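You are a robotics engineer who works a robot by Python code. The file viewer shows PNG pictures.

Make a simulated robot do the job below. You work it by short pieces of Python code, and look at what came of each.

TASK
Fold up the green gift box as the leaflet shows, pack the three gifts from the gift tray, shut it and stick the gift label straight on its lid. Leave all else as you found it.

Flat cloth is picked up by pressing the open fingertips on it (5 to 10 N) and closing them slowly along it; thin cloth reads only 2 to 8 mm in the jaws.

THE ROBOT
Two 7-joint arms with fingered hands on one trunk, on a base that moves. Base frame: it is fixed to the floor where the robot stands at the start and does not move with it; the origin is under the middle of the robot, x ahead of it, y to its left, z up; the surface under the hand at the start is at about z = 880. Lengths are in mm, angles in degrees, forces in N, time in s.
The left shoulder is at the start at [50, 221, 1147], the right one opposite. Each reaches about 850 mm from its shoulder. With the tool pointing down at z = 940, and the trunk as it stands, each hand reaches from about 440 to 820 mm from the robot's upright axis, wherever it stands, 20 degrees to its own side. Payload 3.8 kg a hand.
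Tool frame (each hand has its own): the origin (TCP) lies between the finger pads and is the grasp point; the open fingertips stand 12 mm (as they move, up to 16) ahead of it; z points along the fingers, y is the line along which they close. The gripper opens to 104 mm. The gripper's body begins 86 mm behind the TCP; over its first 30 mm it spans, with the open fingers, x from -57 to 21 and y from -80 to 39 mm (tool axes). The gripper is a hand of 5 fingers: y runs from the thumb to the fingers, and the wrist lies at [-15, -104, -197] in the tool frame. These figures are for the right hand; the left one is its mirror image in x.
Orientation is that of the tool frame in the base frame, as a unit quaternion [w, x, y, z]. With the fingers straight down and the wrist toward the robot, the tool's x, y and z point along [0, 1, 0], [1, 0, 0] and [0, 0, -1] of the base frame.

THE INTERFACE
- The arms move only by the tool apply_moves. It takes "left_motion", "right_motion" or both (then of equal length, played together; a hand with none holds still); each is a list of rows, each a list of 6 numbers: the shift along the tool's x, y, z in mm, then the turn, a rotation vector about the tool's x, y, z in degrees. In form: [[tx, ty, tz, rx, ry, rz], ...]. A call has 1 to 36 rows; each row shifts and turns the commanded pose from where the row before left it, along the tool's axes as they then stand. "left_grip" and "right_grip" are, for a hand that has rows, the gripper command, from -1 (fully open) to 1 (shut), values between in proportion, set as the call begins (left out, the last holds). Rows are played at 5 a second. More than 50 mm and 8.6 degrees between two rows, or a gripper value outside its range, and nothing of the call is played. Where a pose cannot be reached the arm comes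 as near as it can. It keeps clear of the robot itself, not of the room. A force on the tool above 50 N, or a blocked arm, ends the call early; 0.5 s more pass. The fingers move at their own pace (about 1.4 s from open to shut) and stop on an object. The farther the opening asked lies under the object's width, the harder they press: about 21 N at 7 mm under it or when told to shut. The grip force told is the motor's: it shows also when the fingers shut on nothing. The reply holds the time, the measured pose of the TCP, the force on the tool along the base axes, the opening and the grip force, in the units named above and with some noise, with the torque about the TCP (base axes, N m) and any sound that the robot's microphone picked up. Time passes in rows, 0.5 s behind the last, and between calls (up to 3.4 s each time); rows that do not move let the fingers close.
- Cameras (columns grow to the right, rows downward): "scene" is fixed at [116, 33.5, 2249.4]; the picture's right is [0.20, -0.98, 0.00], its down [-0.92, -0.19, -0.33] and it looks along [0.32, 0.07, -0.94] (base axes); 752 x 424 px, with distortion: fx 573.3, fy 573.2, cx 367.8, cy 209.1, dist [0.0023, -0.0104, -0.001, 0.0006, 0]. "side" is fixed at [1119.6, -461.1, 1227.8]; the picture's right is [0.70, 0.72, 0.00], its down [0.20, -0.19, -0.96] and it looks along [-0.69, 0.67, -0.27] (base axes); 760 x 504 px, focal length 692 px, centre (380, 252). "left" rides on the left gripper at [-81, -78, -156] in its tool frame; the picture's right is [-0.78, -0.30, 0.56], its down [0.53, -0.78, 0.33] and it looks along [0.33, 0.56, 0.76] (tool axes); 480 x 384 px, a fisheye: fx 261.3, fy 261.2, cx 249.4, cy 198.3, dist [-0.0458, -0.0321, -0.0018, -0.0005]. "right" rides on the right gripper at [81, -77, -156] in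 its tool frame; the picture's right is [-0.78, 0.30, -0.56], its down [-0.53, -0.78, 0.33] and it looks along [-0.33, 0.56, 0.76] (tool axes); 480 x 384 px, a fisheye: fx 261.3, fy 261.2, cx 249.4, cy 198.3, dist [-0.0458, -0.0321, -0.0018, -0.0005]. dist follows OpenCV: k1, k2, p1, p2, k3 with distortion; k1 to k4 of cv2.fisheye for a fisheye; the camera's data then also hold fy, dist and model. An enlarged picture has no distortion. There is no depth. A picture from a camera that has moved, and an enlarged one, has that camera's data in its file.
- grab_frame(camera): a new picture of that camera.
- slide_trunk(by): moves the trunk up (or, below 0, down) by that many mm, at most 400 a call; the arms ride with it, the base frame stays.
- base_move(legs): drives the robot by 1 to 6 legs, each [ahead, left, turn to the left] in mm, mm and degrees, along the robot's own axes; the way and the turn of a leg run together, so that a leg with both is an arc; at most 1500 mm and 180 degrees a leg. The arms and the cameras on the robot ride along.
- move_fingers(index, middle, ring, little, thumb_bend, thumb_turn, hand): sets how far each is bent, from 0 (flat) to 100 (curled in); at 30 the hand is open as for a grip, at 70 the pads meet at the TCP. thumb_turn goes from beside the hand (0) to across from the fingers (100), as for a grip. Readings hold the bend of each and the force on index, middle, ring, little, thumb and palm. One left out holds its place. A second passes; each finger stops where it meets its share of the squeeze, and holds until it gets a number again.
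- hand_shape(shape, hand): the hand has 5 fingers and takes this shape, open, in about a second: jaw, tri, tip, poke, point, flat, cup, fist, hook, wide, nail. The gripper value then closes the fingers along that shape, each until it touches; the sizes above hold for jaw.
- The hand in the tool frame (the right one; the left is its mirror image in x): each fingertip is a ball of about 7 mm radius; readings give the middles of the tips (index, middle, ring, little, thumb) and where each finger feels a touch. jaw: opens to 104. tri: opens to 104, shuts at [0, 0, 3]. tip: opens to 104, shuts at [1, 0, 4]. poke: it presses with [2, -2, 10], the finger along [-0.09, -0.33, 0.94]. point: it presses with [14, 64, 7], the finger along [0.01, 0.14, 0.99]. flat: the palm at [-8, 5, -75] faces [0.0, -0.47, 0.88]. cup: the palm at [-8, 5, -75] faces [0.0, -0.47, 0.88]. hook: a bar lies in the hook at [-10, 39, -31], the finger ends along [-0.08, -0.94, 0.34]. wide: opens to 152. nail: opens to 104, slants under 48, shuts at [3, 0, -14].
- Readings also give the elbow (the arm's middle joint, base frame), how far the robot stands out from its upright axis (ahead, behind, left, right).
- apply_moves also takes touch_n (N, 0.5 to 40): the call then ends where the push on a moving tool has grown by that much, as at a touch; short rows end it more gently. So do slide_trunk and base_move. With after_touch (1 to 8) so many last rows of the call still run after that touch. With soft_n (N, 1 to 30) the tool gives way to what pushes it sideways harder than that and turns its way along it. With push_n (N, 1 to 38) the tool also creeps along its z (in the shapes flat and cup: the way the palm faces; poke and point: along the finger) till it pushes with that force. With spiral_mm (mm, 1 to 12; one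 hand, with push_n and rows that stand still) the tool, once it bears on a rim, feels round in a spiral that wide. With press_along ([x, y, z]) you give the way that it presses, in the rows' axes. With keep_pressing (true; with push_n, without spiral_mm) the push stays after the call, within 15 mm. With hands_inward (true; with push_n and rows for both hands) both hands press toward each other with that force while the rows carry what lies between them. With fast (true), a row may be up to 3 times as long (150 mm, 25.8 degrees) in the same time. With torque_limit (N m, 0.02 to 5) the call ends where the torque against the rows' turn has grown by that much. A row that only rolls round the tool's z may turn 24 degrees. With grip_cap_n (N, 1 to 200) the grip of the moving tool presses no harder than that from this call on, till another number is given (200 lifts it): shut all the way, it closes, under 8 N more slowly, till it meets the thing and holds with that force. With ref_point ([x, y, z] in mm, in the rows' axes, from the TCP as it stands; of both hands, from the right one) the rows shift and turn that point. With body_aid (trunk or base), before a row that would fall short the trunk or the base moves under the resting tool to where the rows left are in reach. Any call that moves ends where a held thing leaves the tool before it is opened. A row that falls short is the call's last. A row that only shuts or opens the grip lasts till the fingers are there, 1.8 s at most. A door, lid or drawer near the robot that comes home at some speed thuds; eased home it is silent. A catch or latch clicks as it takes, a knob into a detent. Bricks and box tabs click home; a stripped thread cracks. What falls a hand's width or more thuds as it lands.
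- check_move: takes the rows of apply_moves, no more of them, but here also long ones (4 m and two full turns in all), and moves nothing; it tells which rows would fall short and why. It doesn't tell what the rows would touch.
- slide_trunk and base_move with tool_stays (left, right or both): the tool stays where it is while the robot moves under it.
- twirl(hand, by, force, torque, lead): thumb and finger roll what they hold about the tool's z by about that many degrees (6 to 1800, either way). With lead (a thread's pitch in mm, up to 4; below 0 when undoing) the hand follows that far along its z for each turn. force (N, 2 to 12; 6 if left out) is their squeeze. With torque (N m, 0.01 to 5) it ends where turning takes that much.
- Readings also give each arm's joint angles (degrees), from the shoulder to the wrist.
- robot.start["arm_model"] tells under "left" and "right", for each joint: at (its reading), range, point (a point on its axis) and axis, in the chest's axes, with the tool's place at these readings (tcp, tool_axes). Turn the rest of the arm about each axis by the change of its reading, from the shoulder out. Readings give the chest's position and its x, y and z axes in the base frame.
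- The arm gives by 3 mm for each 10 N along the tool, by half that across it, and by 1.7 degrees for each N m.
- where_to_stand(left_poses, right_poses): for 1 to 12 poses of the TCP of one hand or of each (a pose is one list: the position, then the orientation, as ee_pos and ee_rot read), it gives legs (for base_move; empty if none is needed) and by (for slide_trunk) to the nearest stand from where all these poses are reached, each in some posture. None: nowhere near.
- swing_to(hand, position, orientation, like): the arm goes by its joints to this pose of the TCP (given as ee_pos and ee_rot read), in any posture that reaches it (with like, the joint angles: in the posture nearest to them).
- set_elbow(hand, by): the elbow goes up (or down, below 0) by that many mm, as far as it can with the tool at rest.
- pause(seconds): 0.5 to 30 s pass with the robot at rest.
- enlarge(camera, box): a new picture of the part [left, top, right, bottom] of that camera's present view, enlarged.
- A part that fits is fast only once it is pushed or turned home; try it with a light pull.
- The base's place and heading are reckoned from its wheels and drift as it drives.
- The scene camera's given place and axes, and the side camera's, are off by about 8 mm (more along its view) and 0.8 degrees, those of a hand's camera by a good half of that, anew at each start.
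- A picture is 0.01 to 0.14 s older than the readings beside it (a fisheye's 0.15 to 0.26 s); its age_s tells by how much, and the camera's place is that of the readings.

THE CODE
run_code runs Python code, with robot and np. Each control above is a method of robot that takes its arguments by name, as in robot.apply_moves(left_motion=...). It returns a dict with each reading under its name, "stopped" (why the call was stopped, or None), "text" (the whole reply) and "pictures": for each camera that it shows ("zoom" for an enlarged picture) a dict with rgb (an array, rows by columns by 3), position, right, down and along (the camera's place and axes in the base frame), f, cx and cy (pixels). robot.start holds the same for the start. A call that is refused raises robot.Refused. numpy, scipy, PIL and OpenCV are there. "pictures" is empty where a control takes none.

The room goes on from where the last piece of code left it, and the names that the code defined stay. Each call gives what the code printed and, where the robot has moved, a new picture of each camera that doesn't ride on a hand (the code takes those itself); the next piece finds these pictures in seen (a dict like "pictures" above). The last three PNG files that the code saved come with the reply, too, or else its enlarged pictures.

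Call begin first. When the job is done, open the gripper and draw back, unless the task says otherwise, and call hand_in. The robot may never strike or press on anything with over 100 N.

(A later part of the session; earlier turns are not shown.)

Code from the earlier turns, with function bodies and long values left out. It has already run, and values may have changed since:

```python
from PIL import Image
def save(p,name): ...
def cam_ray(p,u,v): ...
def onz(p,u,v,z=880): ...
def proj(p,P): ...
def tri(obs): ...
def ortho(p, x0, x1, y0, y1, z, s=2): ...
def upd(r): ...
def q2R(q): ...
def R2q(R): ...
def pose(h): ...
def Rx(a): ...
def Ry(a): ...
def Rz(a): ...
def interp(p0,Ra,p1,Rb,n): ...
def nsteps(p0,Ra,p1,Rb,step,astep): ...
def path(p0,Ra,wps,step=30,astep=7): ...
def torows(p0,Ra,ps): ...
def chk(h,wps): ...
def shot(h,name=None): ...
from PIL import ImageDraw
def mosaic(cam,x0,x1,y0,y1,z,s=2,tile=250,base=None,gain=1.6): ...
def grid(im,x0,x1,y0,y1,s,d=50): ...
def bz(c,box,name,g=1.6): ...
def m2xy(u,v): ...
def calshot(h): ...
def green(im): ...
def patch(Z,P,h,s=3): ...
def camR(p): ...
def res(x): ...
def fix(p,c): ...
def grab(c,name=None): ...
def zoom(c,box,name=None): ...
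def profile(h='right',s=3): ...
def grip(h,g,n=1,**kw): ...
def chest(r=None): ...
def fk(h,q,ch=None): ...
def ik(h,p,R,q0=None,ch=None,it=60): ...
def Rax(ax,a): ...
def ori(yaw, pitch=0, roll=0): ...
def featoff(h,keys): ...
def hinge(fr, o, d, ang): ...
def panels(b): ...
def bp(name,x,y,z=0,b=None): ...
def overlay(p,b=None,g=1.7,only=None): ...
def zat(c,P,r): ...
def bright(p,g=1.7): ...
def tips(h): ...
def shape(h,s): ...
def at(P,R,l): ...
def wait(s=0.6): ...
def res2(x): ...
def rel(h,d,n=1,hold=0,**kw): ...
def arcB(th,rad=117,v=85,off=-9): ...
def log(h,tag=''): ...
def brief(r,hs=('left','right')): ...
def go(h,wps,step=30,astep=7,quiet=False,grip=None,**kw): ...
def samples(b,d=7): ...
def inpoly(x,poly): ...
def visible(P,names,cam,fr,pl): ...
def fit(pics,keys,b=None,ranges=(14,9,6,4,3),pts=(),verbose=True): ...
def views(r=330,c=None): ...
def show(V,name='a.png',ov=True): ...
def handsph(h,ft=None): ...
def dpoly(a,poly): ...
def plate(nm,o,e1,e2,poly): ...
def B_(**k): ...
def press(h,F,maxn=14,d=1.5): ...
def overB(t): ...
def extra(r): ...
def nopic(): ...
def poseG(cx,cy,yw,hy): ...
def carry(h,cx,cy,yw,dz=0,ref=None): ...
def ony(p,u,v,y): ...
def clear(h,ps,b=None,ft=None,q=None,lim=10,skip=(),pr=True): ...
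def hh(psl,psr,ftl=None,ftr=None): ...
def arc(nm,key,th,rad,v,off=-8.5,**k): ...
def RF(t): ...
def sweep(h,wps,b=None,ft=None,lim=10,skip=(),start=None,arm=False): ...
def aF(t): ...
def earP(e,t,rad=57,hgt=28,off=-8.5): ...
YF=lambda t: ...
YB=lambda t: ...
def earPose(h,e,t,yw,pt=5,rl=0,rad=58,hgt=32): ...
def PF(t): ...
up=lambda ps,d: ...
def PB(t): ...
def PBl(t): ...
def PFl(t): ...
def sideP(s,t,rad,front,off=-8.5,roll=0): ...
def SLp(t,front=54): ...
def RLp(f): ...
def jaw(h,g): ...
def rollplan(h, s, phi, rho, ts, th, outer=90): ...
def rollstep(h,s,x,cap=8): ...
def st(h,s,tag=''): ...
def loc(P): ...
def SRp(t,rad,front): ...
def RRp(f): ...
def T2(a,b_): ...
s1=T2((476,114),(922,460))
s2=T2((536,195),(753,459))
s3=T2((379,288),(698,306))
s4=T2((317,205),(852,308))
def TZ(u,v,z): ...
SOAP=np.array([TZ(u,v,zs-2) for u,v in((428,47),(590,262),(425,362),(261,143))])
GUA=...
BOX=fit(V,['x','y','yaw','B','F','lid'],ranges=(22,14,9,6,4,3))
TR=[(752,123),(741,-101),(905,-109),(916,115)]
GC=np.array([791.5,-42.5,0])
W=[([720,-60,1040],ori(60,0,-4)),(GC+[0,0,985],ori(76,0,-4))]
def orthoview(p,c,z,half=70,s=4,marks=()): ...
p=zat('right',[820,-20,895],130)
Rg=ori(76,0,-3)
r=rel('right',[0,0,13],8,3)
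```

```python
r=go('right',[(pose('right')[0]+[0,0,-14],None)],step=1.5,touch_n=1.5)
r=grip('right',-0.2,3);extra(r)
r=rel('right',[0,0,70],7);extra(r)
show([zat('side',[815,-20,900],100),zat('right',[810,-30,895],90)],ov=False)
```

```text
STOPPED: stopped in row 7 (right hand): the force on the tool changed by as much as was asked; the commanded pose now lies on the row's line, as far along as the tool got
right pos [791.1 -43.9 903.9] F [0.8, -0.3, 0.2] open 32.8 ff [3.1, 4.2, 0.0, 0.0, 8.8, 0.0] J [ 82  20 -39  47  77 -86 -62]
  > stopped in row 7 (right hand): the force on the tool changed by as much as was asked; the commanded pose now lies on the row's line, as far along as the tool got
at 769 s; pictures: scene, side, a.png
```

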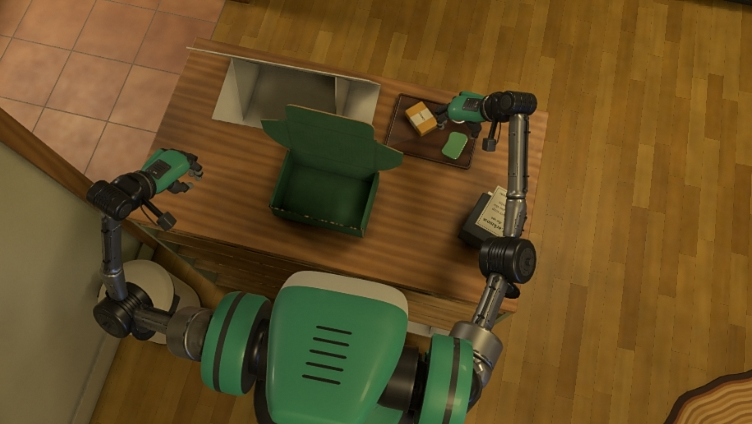

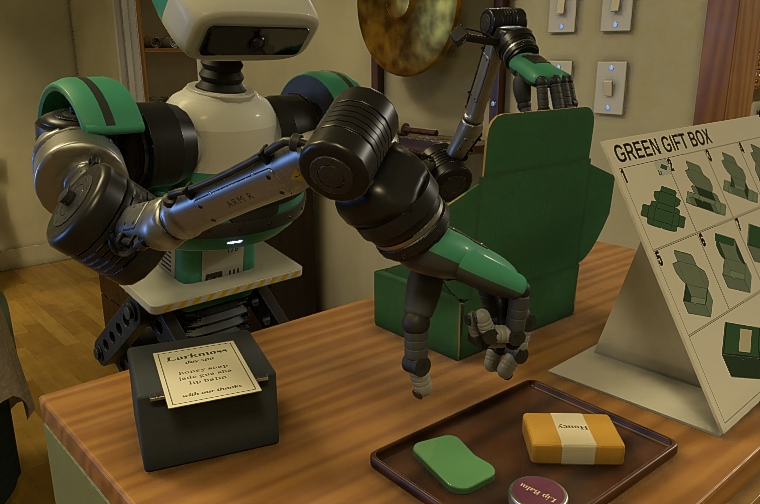

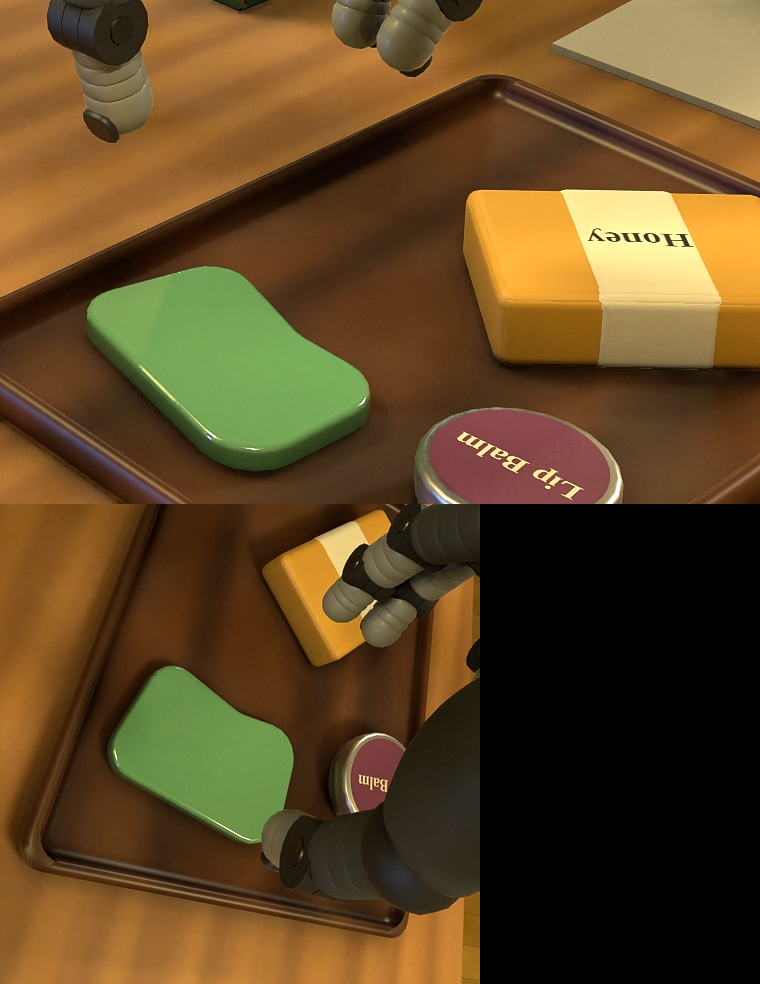

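```python
SCN=np.array([846.2,46.6,0]);Rg=ori(44,0,-3)
W=[(SCN+[-10,-15,985],Rg),(SCN+[0,0,935],Rg)]
r=go('right',W,step=15,grip=-0.9,grip_cap_n=200);print(r['right_opening'],tips('right')[[0,1,4]])
clear('right',(SCN+[0,0,900],Rg),q=r['right_joint angles'])
p=zat('right',[846,46,900],100);orthoview(p,[846,46],905,80,3,list(SOAP)+list(tips('right')[[0,1,4]])).save('a.png')
```

```text
right pos [845.5  46.5 934.2] F [0.4, 0.9, 0.0] open 96.2 ff [0.0, 0.0, 0.0, 0.0, 0.0, 0.1] J [ 87   8 -44  43  58 -72 -23]
96.2 [[880.1  91.9 930.6]
 [892.   78.9 930.3]
 [804.    6.2 931.4]]
  clear right table:middleT:9 table:indexT:9 tray:middleT:6 tray:indexT:6
at 772 s; pictures: scene, side, a.png
```

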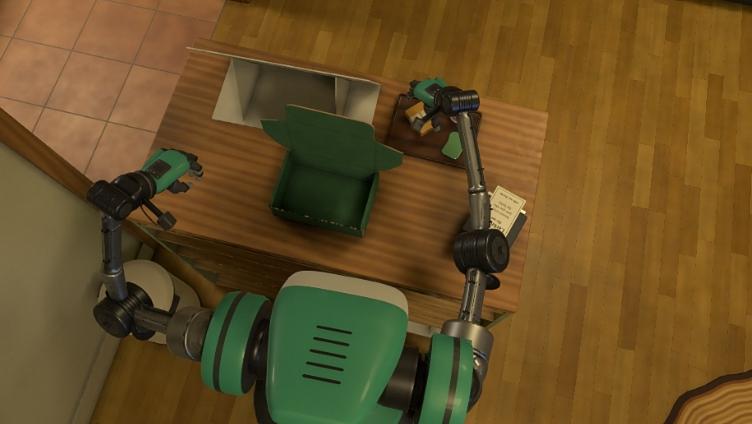

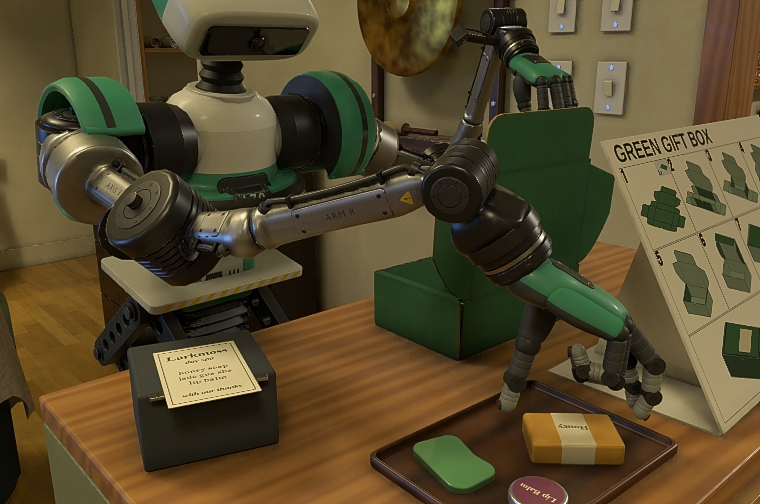

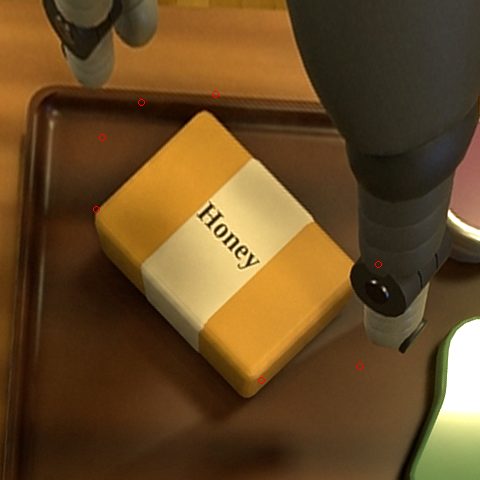

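```python
SCN=np.array([844.5,47,0])
r=go('right',[(SCN+[0,0,915],Rg),(SCN+[0,0,899.5],Rg)],step=3,grip=-0.8,touch_n=2.5)
r=grip('right',1,4,grip_cap_n=10);brief(r,('right',));print(r.get('right_touch'))
zs0=pose('right')[0][2]
r=rel('right',[0,0,25],8,3);brief(r,('right',));print(r.get('right_touch'),r['right_mean force'])
def boxP(u,v,z): P=bp('base',u,v,0);P[2]=z;return P
Rb_=ori(BOX['yaw']+180,0,-3)
PLC=boxP(-1,-68,zs0-0.5)
W=[([800,0,1000],ori(35)),([690,-20,1030],ori(25)),([575,60,1030],ori(15)),(PLC+[-12,-20,120],Rb_),(PLC+[0,0,90],Rb_),(PLC,Rb_)]
sweep('right',W,arm=True,skip=('tray','table'));chk('right',W)
show([zat('side',[845,46,925],90)],ov=False)
```

```text
right pos [845.5  44.2 899.8] F [0.2, -0.2, 0.3] open 96.4 ff [0.8, 0.0, 0.0, 0.0, 0.0, 0.1] J [ 84   9 -44  45  57 -69 -24]
right pos [845.6  44.1 899.8] F [0.8, -0.3, 0.7] open 81.2 ff [0.8, 7.1, 0.1, 0.1, 7.9, 0.1] J [ 84   9 -44  44  57 -69 -24]
[[9.5, 40.8, 1.5], [-9.1, 40.9, 3.7], None, None, [-0.1, -38.8, 3.7]]
right pos [844.9  45.8 925. ] F [0.7, 0.1, -1.1] open 81.0 ff [0.7, 6.7, 0.0, 0.1, 7.5, 0.1] J [ 87  10 -46  44  60 -70 -23]
[[8.9, 41.5, 1.9], [-8.8, 40.7, 4.2], None, None, [-0.6, -38.6, 3.6]] [0.17, 0.32, -0.99]
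  sweep right {'DL': (4.0, 'indexT', 40), 'B': (10.0, 'middle1', 90), 'lid': (10.0, 'middle1', 90), 'base': (4.0, 'indexT', 92)}
every row is in reach
right fingertips at the last pose, as now bent (base frame): [[640.0, 316.0, 892.0], [637.0, 300.0, 894.0], [585.0, 291.0, 964.0], [583.0, 280.0, 970.0], [548.0, 315.0, 894.0]]
at 779 s; pictures: scene, side, a.png
```

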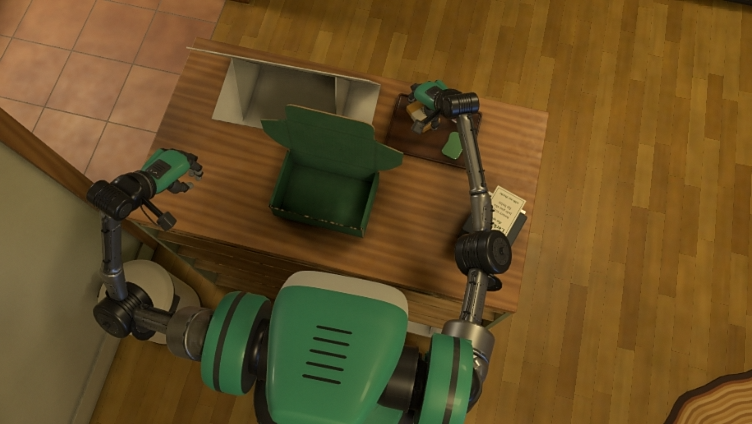

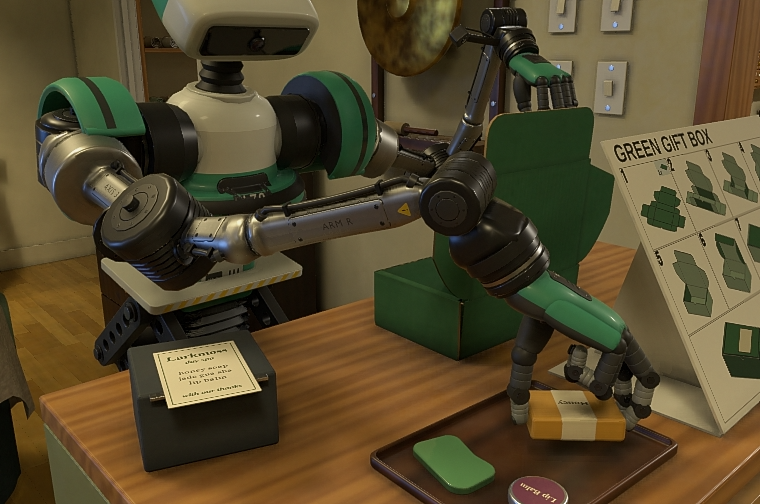

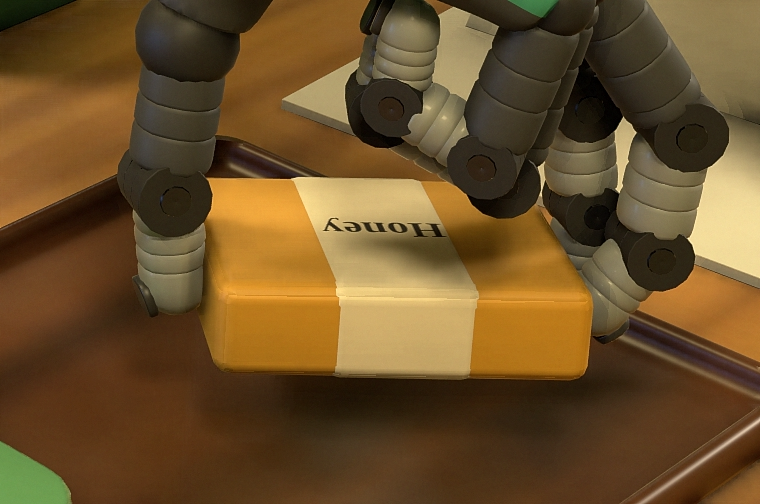

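```python
W=[([800,-10,1000],ori(35)),([670,-50,1030],ori(25)),([545,30,1030],ori(15)),(PLC+[-15,-25,120],Rb_),(PLC+[-3,0,90],Rb_)]
sweep('right',W,arm=True,skip=('tray','table'))
r=go('right',W,step=16,astep=4);print(r['right_elbow'])
p=zat('right',[585,270,920],170);bb=fit([p],['x','y','yaw']);show([p,zat('scene',[585,270,930],150)])
```

```text
sweep right {}
right pos [587.9 312.3 985.8] F [-0.8, -0.1, -0.6] open 83.0 ff [1.1, 6.6, 0.0, 0.0, 7.4, 0.0] J [117 -14 -90  76  69 -94  91]
[448.0, -13.6, 1177.7]
{'x': 584.0, 'y': 245.2, 'yaw': -183.3} n 234 med 0.57
at 790 s; pictures: scene, side, a.png
```

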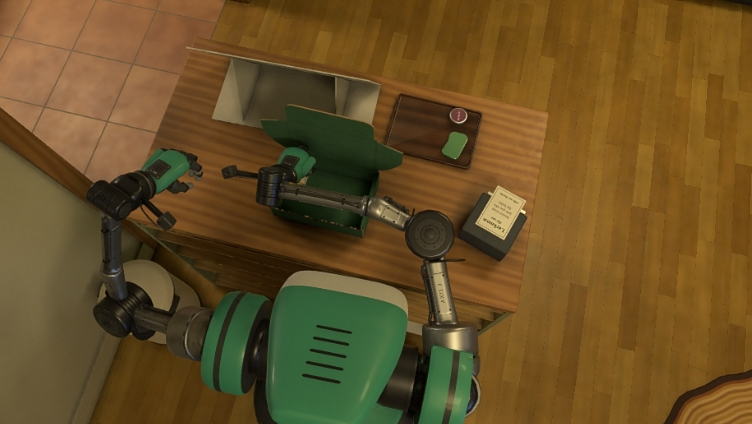

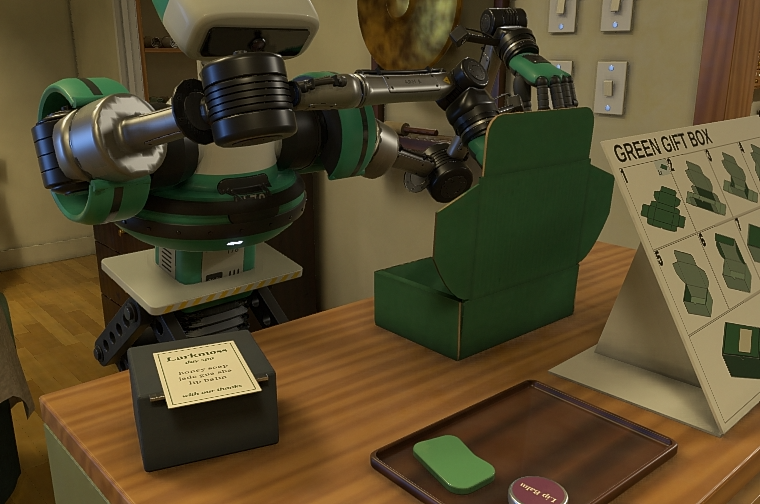

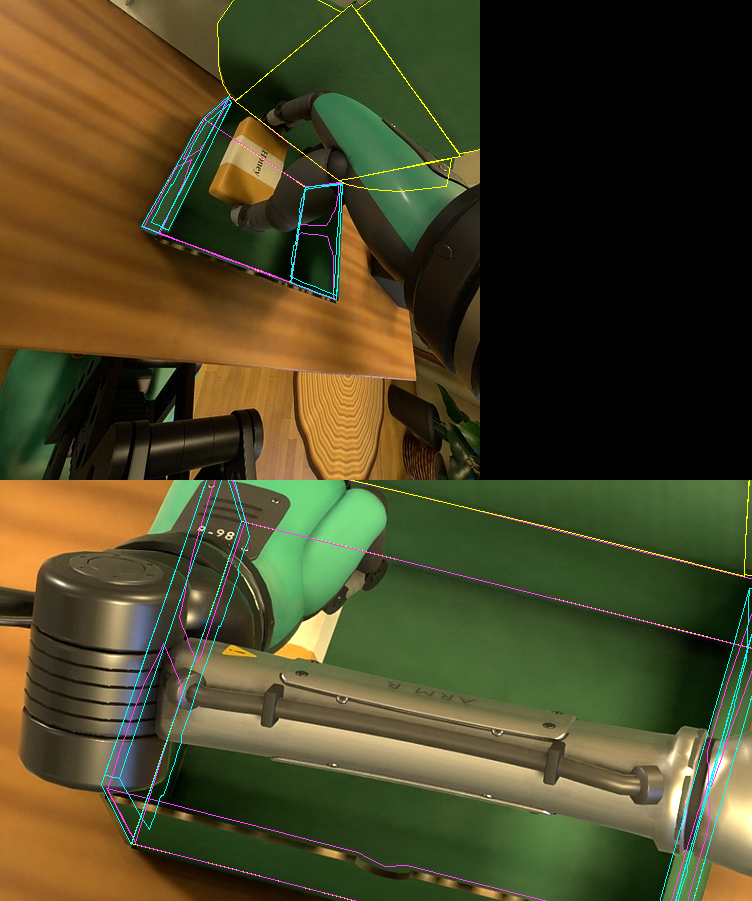

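```python
p=zat('right',[588,312,985],80)
inner=[bp('base',u,v,0) for u in np.linspace(-73,73,9) for v in(-107.5,)]+[bp('base',u,v,0) for u in(-73,73) for v in np.linspace(-107,-10,6)]
orthoview(p,[588,305],pose('right')[0][2]+6,85,3,inner).save('a.png')
```

```text
at 790 s; pictures: a.png
```

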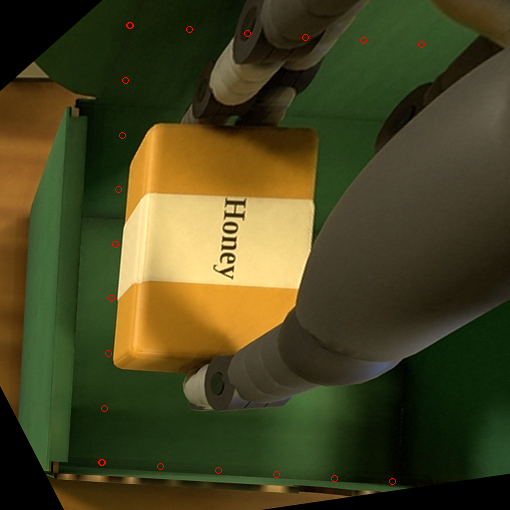

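```python
r=go('right',[(PLC+[0,-1,14],Rb_)],step=5,touch_n=3)
if not r['stopped']: r=go('right',[(PLC+[0,-1,-3],Rb_)],step=1.5,touch_n=2)
if abs(pose('right')[0][2]-PLC[2])<4:
    r=grip('right',-0.72,3);brief(r,('right',))
    r=rel('right',[0,-3,30],6);r=go('right',[(PLC+[-5,-10,100],Rb_),([545,100,1030],ori(10))],step=14)
show([zat('scene',[585,250,920],150)],ov=False)
```

```text
right pos [590.6 312.2 914.9] F [-0.2, 0.6, -0.6] open 83.0 ff [1.0, 6.6, 0.0, 0.0, 7.5, 0.0] J [106 -13 -93  78  59 -93  93]
STOPPED: stopped in row 13 (right hand): the force on the tool changed by as much as was asked; the commanded pose now lies on the row's line, as far along as the tool got
right pos [589.6 310.  898.3] F [0.1, 0.7, -1.0] open 81.5 ff [1.1, 6.5, 0.0, 0.0, 7.6, 0.0] J [105 -13 -94  78  58 -92  94]
  > stopped in row 13 (right hand): the force on the tool changed by as much as was asked; the commanded pose now lies on the row's line, as far along as the tool got
right pos [589.8 310.2 897.9] F [0.6, -0.3, -0.1] open 89.6 ff [0.1, 0.1, 0.0, 0.0, 0.0, 0.0] J [104 -13 -94  78  58 -92  94]
right pos [ 546.4  100.8 1030.5] F [0.1, -0.4, -0.1] open 91.3 ff [0.0, 0.0, 0.0, 0.0, 0.0, 0.1] J [115  36 -81 125  73 -91  79]
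at 804 s; pictures: scene, side, a.png
```

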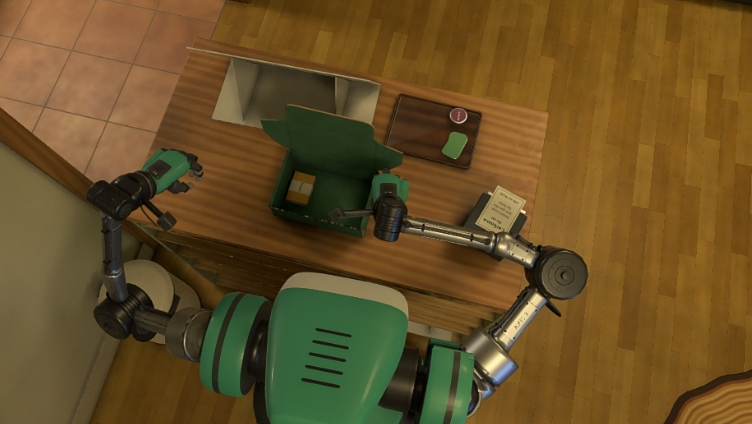

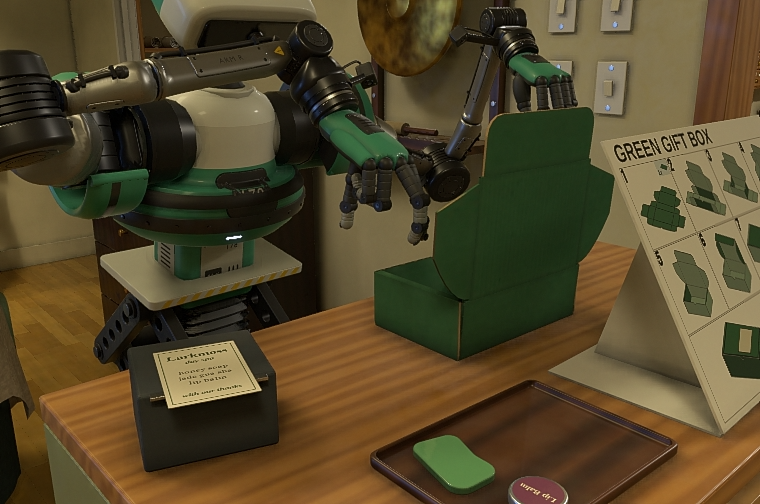

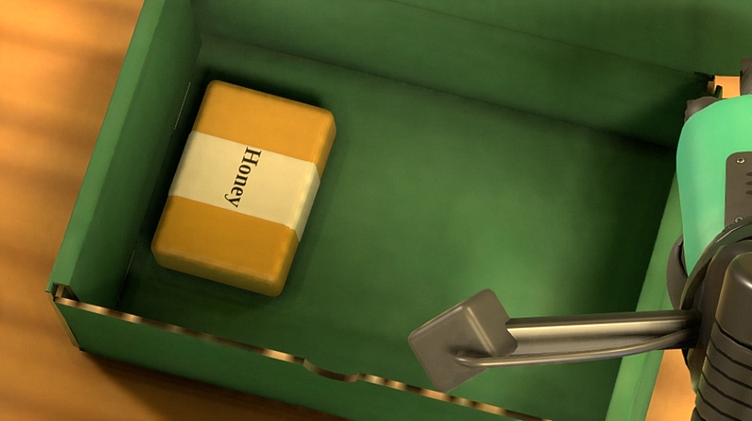

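```python
go('right',[([545,20,1030],ori(20)),([670,-60,1030],ori(50)),([790,-48,960],ori(76))],step=20,quiet=True)
shape('right','nail');r=grip('right',-0.02,2,grip_cap_n=200);print(r['right_opening'],r['right_fingertips'])
p=zat('right',[795,-48,895],100);orthoview(p,[800,-48],894.5,70,4,list(tips('right')[[0,4]])+[[790,-48]]).save('a.png')
Image.fromarray(profile()).save('b.png')
```

```text
53.3 [[0.5, 34.3, -9.5], [-9.1, -4.0, -47.1], [-25.0, -6.4, -56.1], [-35.8, -8.1, -61.8], [0.3, -33.8, -10.5]]
at 811 s; pictures: scene, side, a.png, b.png
```

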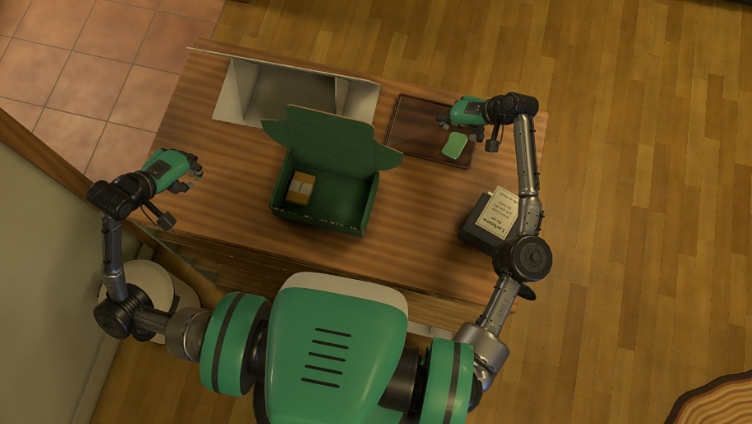

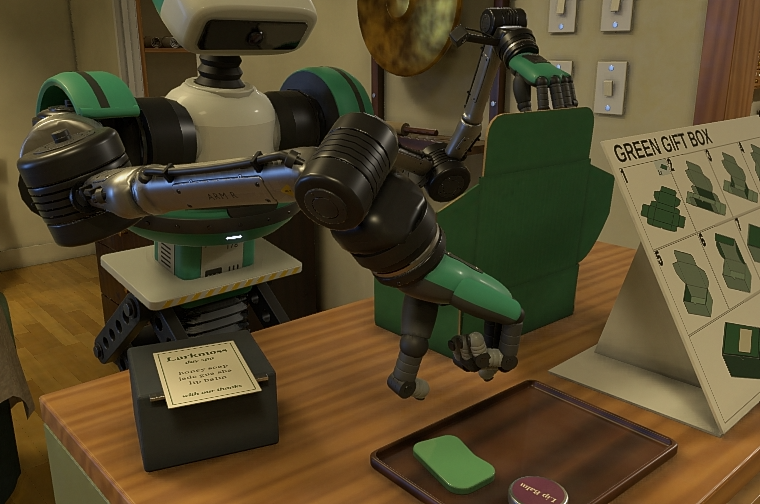

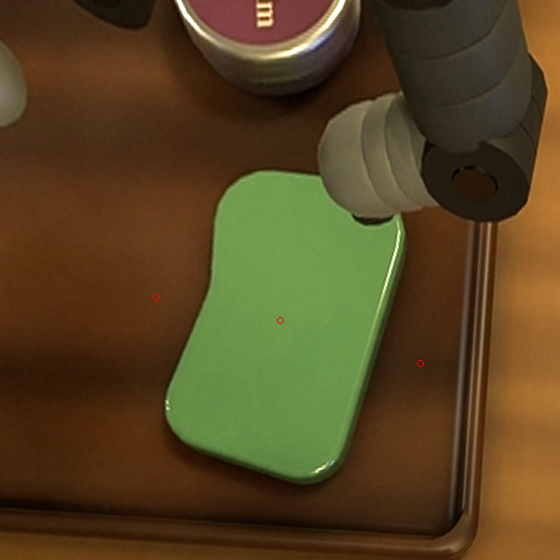

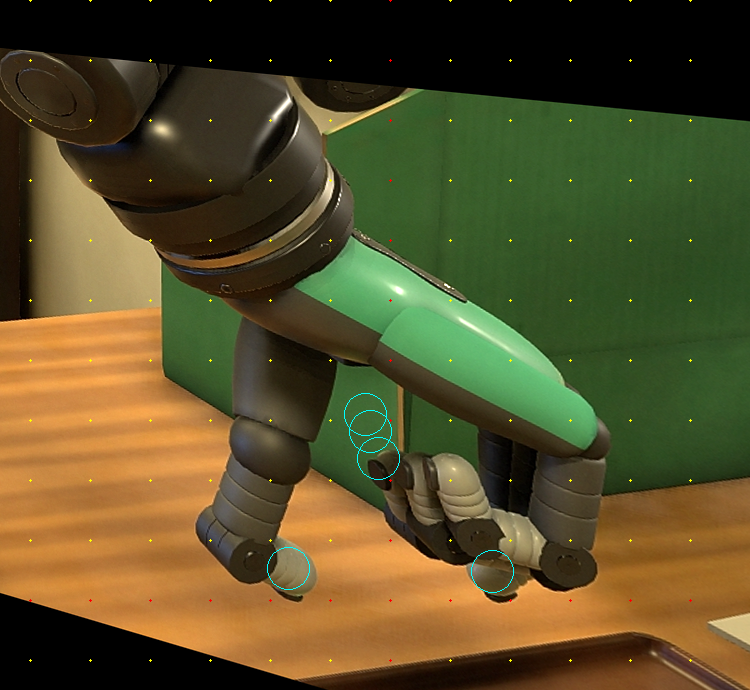

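```python
GC=np.array([789.5,-48.5,0]);Rg=ori(74,0,0)
r=go('right',[(GC+[0,0,900],Rg)],step=8,grip=-0.08);print(r['right_fingertips'])
r=go('right',[(GC+[0,0,878],Rg)],step=1.5,touch_n=1.5);print(tips('right')[[0,4]],r.get('right_touch'))
r=upd(robot.apply_moves(right_motion=[[0]*6]*3,push_n=3));brief(r,('right',));print(tips('right')[[0,4]],r.get('right_touch'))
show([zat('side',[790,-55,900],70),zat('right',[790,-50,895],70)],ov=False)
```

```text
right pos [791.6 -46.5 901.6] F [0.1, 0.0, 0.2] open 56.0 ff [0.0, 0.0, 0.0, 0.0, 0.1, 0.0] J [ 94  25 -74  42 109 -75 -62]
[[0.1, 35.4, -7.4], [-9.1, -4.0, -47.1], [-25.0, -6.4, -56.1], [-35.8, -8.1, -61.8], [0.2, -36.1, -9.1]]
STOPPED: stopped in row 13 (right hand): the force on the tool changed by as much as was asked; the commanded pose now lies on the row's line, as far along as the tool got
right pos [788.6 -48.2 886.7] F [-0.3, -0.5, -0.2] open 56.0 ff [0.1, 0.1, 0.0, 0.0, 0.1, 0.0] J [ 92  26 -74  44 108 -74 -62]
  > stopped in row 13 (right hand): the force on the tool changed by as much as was asked; the commanded pose now lies on the row's line, as far along as the tool got
[[798.2 -14.1 894. ]
 [778.5 -82.8 895.9]] None
right pos [787.9 -47.1 885.3] F [0.7, 0.9, 3.4] open 55.6 ff [2.7, 0.0, 0.1, 0.0, 0.4, 0.0] J [ 92  27 -74  44 108 -74 -62]
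[[797.6 -13.1 892.8]
 [777.7 -81.8 894.2]] [[2.7, 33.5, 0.0], None, None, None, [-2.9, -33.8, -0.2]]
at 817 s; pictures: scene, side, a.png
```

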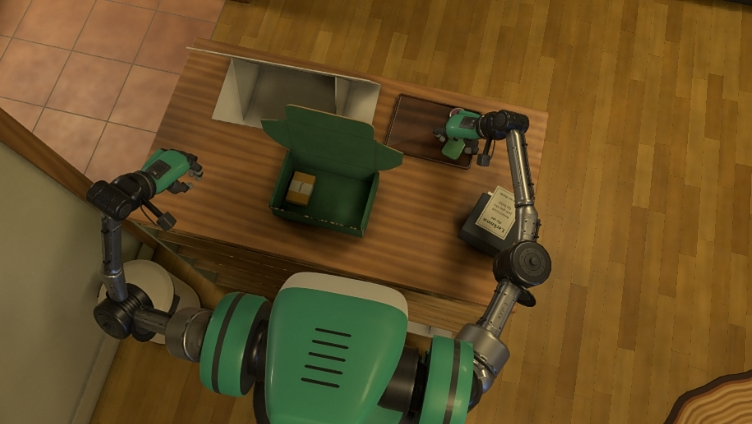

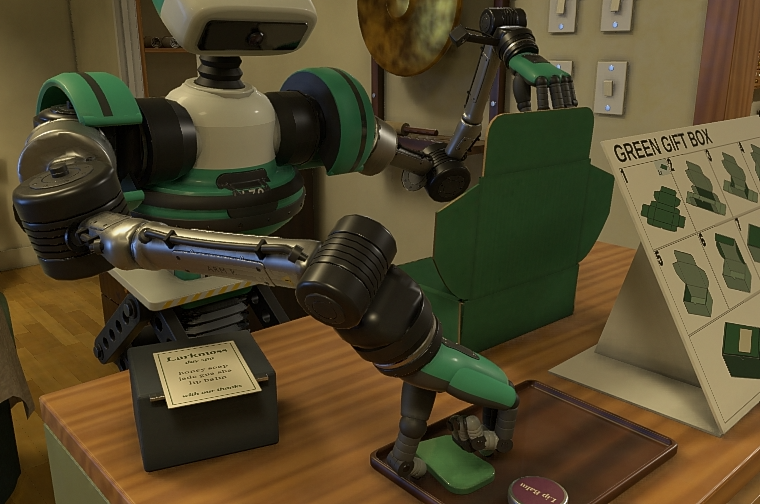

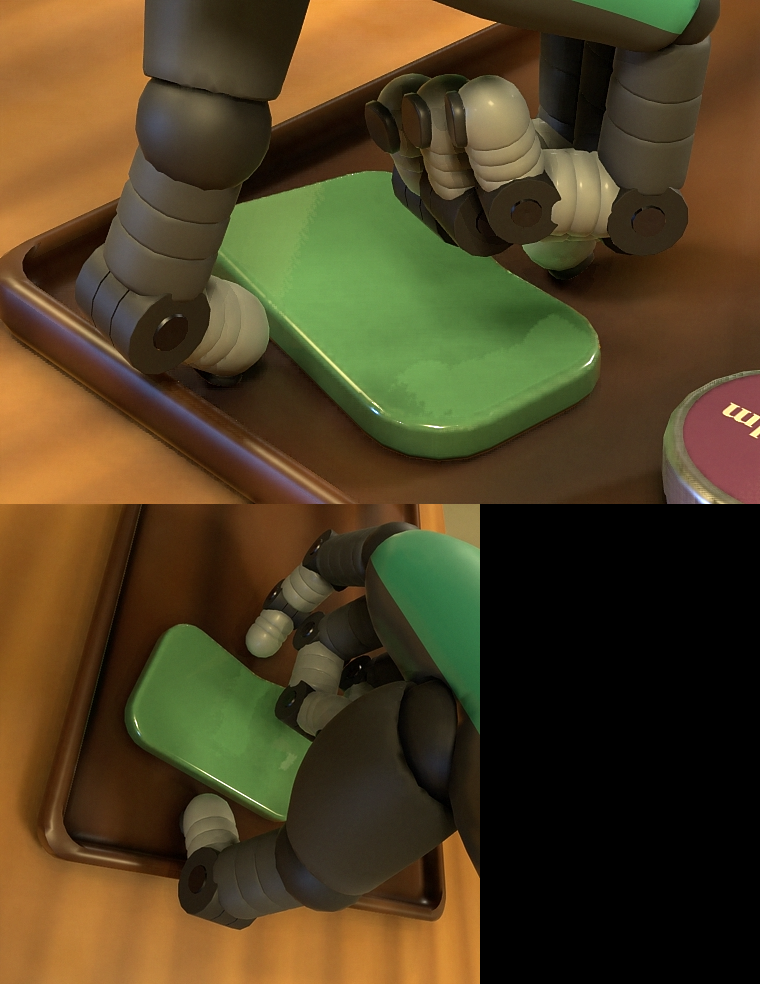

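```python
r=upd(robot.apply_moves(right_motion=[[0]*6]*6,right_grip=1,grip_cap_n=5,push_n=3));brief(r,('right',));print(tips('right')[[0,4]],r['right_fingertips'],r.get('right_touch'))
p1=zat('side',[790,-50,897],55)
r=rel('right',[0,0,8],2,3);brief(r,('right',));print(r.get('right_touch'),r['right_mean force'])
show([p1,zat('side',[790,-50,897],55)],ov=False)
```

```text
right pos [789.4 -48.4 884.9] F [-0.5, -0.5, 3.2] open 42.4 ff [5.3, 0.0, 0.0, 0.1, 5.5, 0.0] J [ 92  26 -74  44 108 -74 -62]
[[796.1 -21.6 899.4]
 [780.6 -75.7 900.5]] [[0.9, 27.6, -14.5], [-9.0, -4.4, -55.2], [-24.7, -7.3, -62.1], [-36.0, -8.6, -66.6], [0.9, -28.7, -15.6]] [[-0.5, 23.9, -7.7], None, None, None, [-1.3, -23.9, -8.2]]
right pos [789.8 -47.5 888.7] F [-0.1, -0.1, -1.3] open 41.5 ff [4.0, 0.1, 0.0, 0.0, 3.9, 0.0] J [ 92  26 -74  44 108 -74 -62]
[[-2.2, 24.3, -7.7], None, None, None, [-2.3, -23.8, -6.2]] [0.29, 0.05, -0.54]
at 820 s; pictures: scene, side, a.png
```

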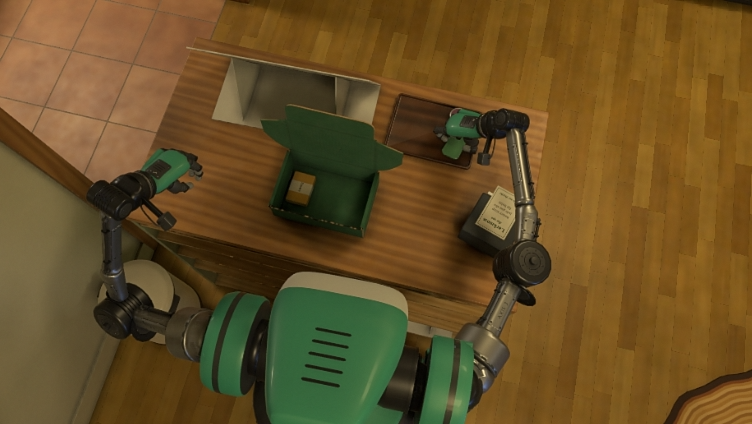

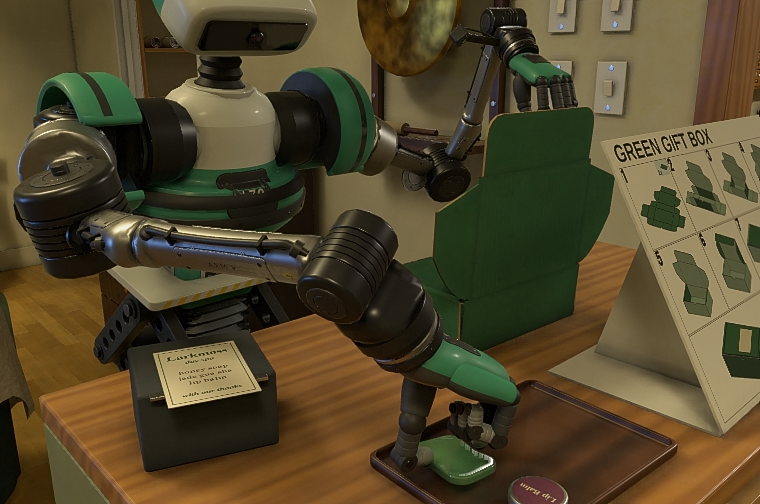

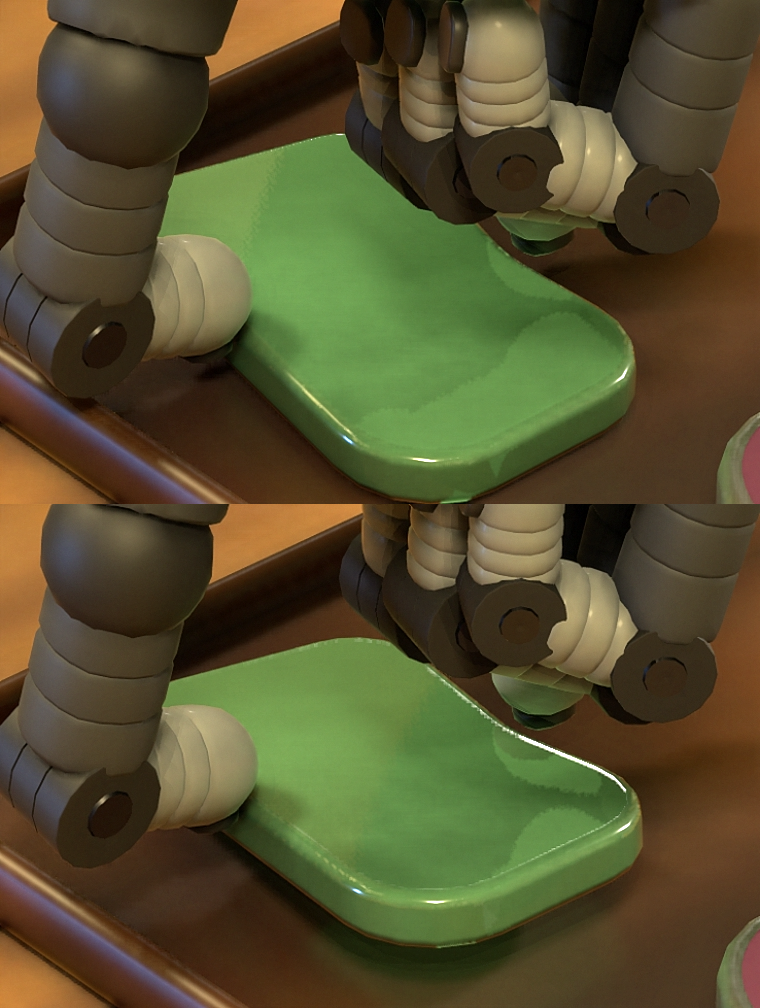

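```python
r=rel('right',[0,0,8],4,2);brief(r,('right',));print(r.get('right_touch'),r['right_mean force'])
show([zat('side',[785,-50,897],70),zat('right',[780,-45,895],70)],ov=False)
```

```text
right pos [788.7 -47.5 897.1] F [-0.1, 0.6, -1.1] open 41.5 ff [3.8, 0.0, 0.0, 0.0, 3.8, 0.0] J [ 93  27 -74  44 108 -75 -61]
[[-3.1, 24.1, -7.9], None, None, None, [-1.5, -23.7, -7.4]] [0.22, 0.09, -0.61]
at 822 s; pictures: scene, side, a.png
```

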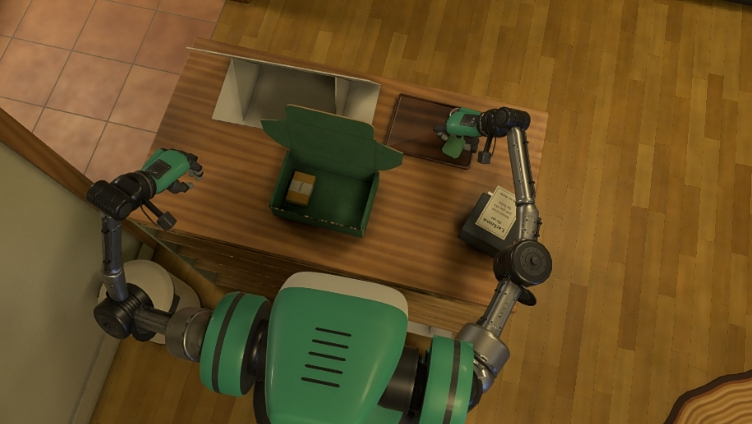

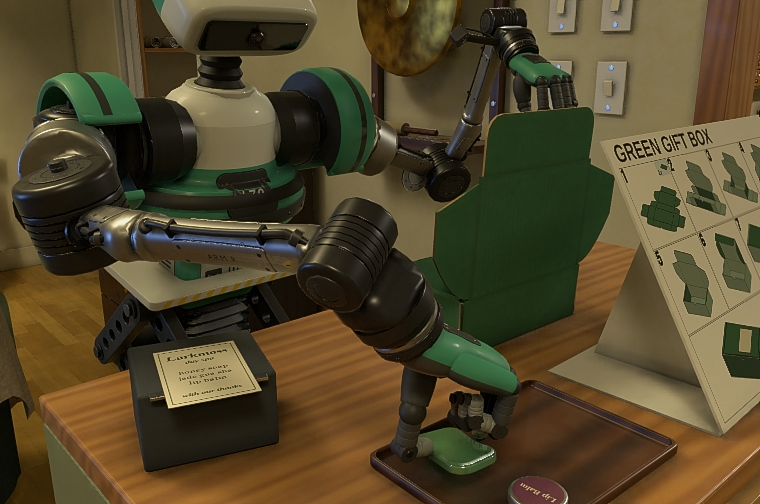

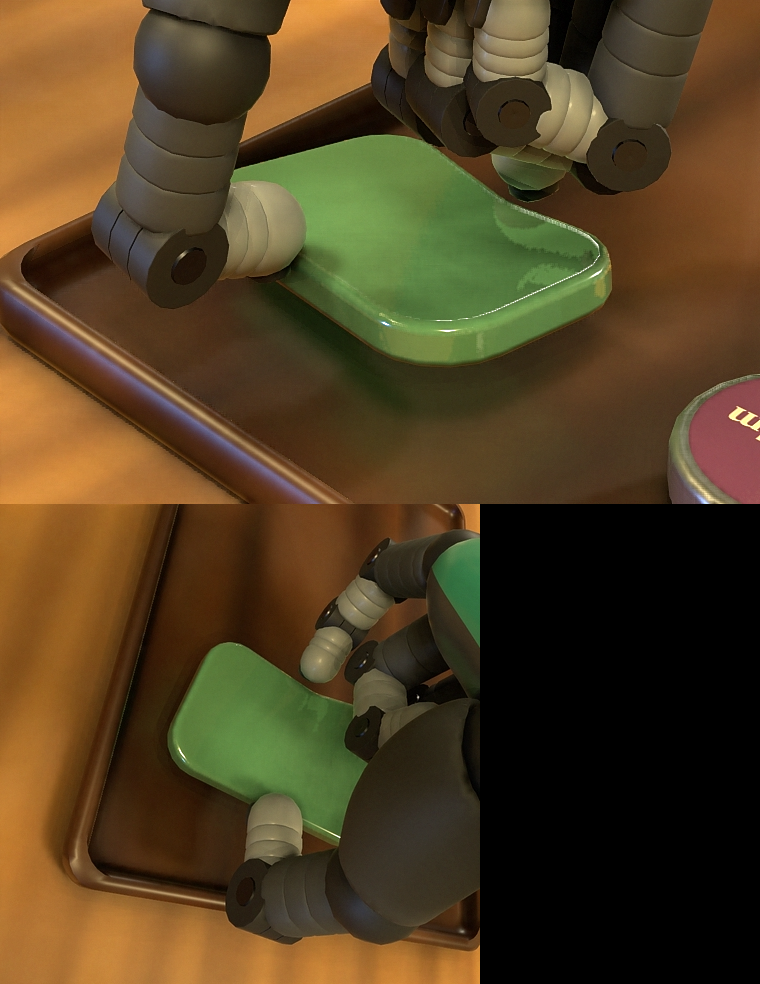

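```python
p0=pose('right')[0]
r=go('right',[(p0+[0,0,7],None),(p0+[-23,25,7],None)],step=2.5);print(r.get('right_touch'))
r=go('right',[(p0+[-23,25,-9.5],None)],step=1.2,touch_n=1.2);print(r.get('right_touch'))
p1=zat('side',[770,-25,897],70)
show([p1],ov=False)
```

```text
right pos [766.2 -22.5 905.1] F [0.4, 1.1, -1.2] open 41.5 ff [3.9, 0.1, 0.1, 0.0, 3.8, 0.0] J [ 92  31 -73  58 106 -72 -53]
[[-2.6, 23.7, -7.8], None, None, None, [-0.4, -23.8, -5.9]]
STOPPED: stopped in row 15 (right hand): the force on the tool changed by as much as was asked; the commanded pose now lies on the row's line, as far along as the tool got
right pos [765.4 -22.  889.7] F [0.0, 0.7, -1.0] open 41.5 ff [5.1, 0.1, 0.1, 0.0, 5.0, 0.1] J [ 90  31 -73  57 105 -71 -54]
  > stopped in row 15 (right hand): the force on the tool changed by as much as was asked; the commanded pose now lies on the row's line, as far along as the tool got
[[-2.3, 24.3, -8.1], None, None, None, [-1.9, -23.6, -7.9]]
at 829 s; pictures: scene, side, a.png
```

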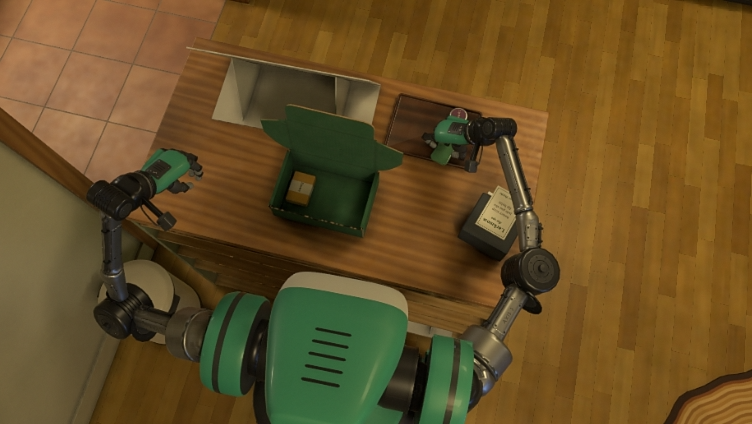

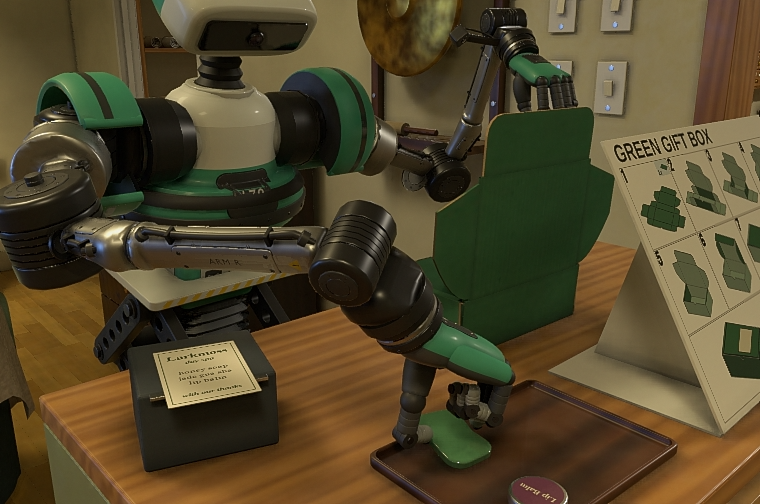

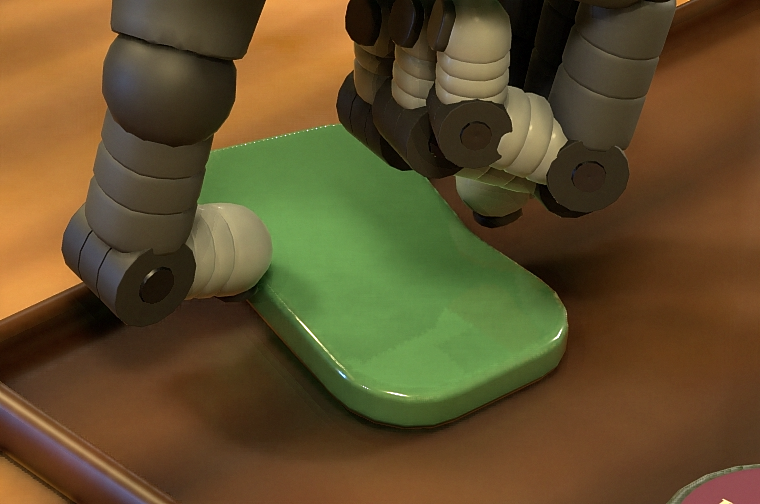

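```python
r=grip('right',-0.15,3);extra(r);r=rel('right',[0,0,60],8);extra(r)
shape('right','tri');r=grip('right',-0.15,2,grip_cap_n=200);print(r['right_opening'],r['right_fingertips'])
p=zat('right',[768,-22,897],90);orthoview(p,[768,-22],899,70,4,list(tips('right')[[0,1,4]])+[[768,-22]]).save('a.png')
bright(zat('side',[768,-22,895],70)).save('b.png')
```

```text
60.3 [[8.6, 37.3, 4.2], [-9.3, 36.3, 4.0], [-24.8, -7.2, -56.0], [-35.7, -8.1, -62.5], [0.2, -38.3, 2.7]]
at 836 s; pictures: scene, side, a.png, b.png
```

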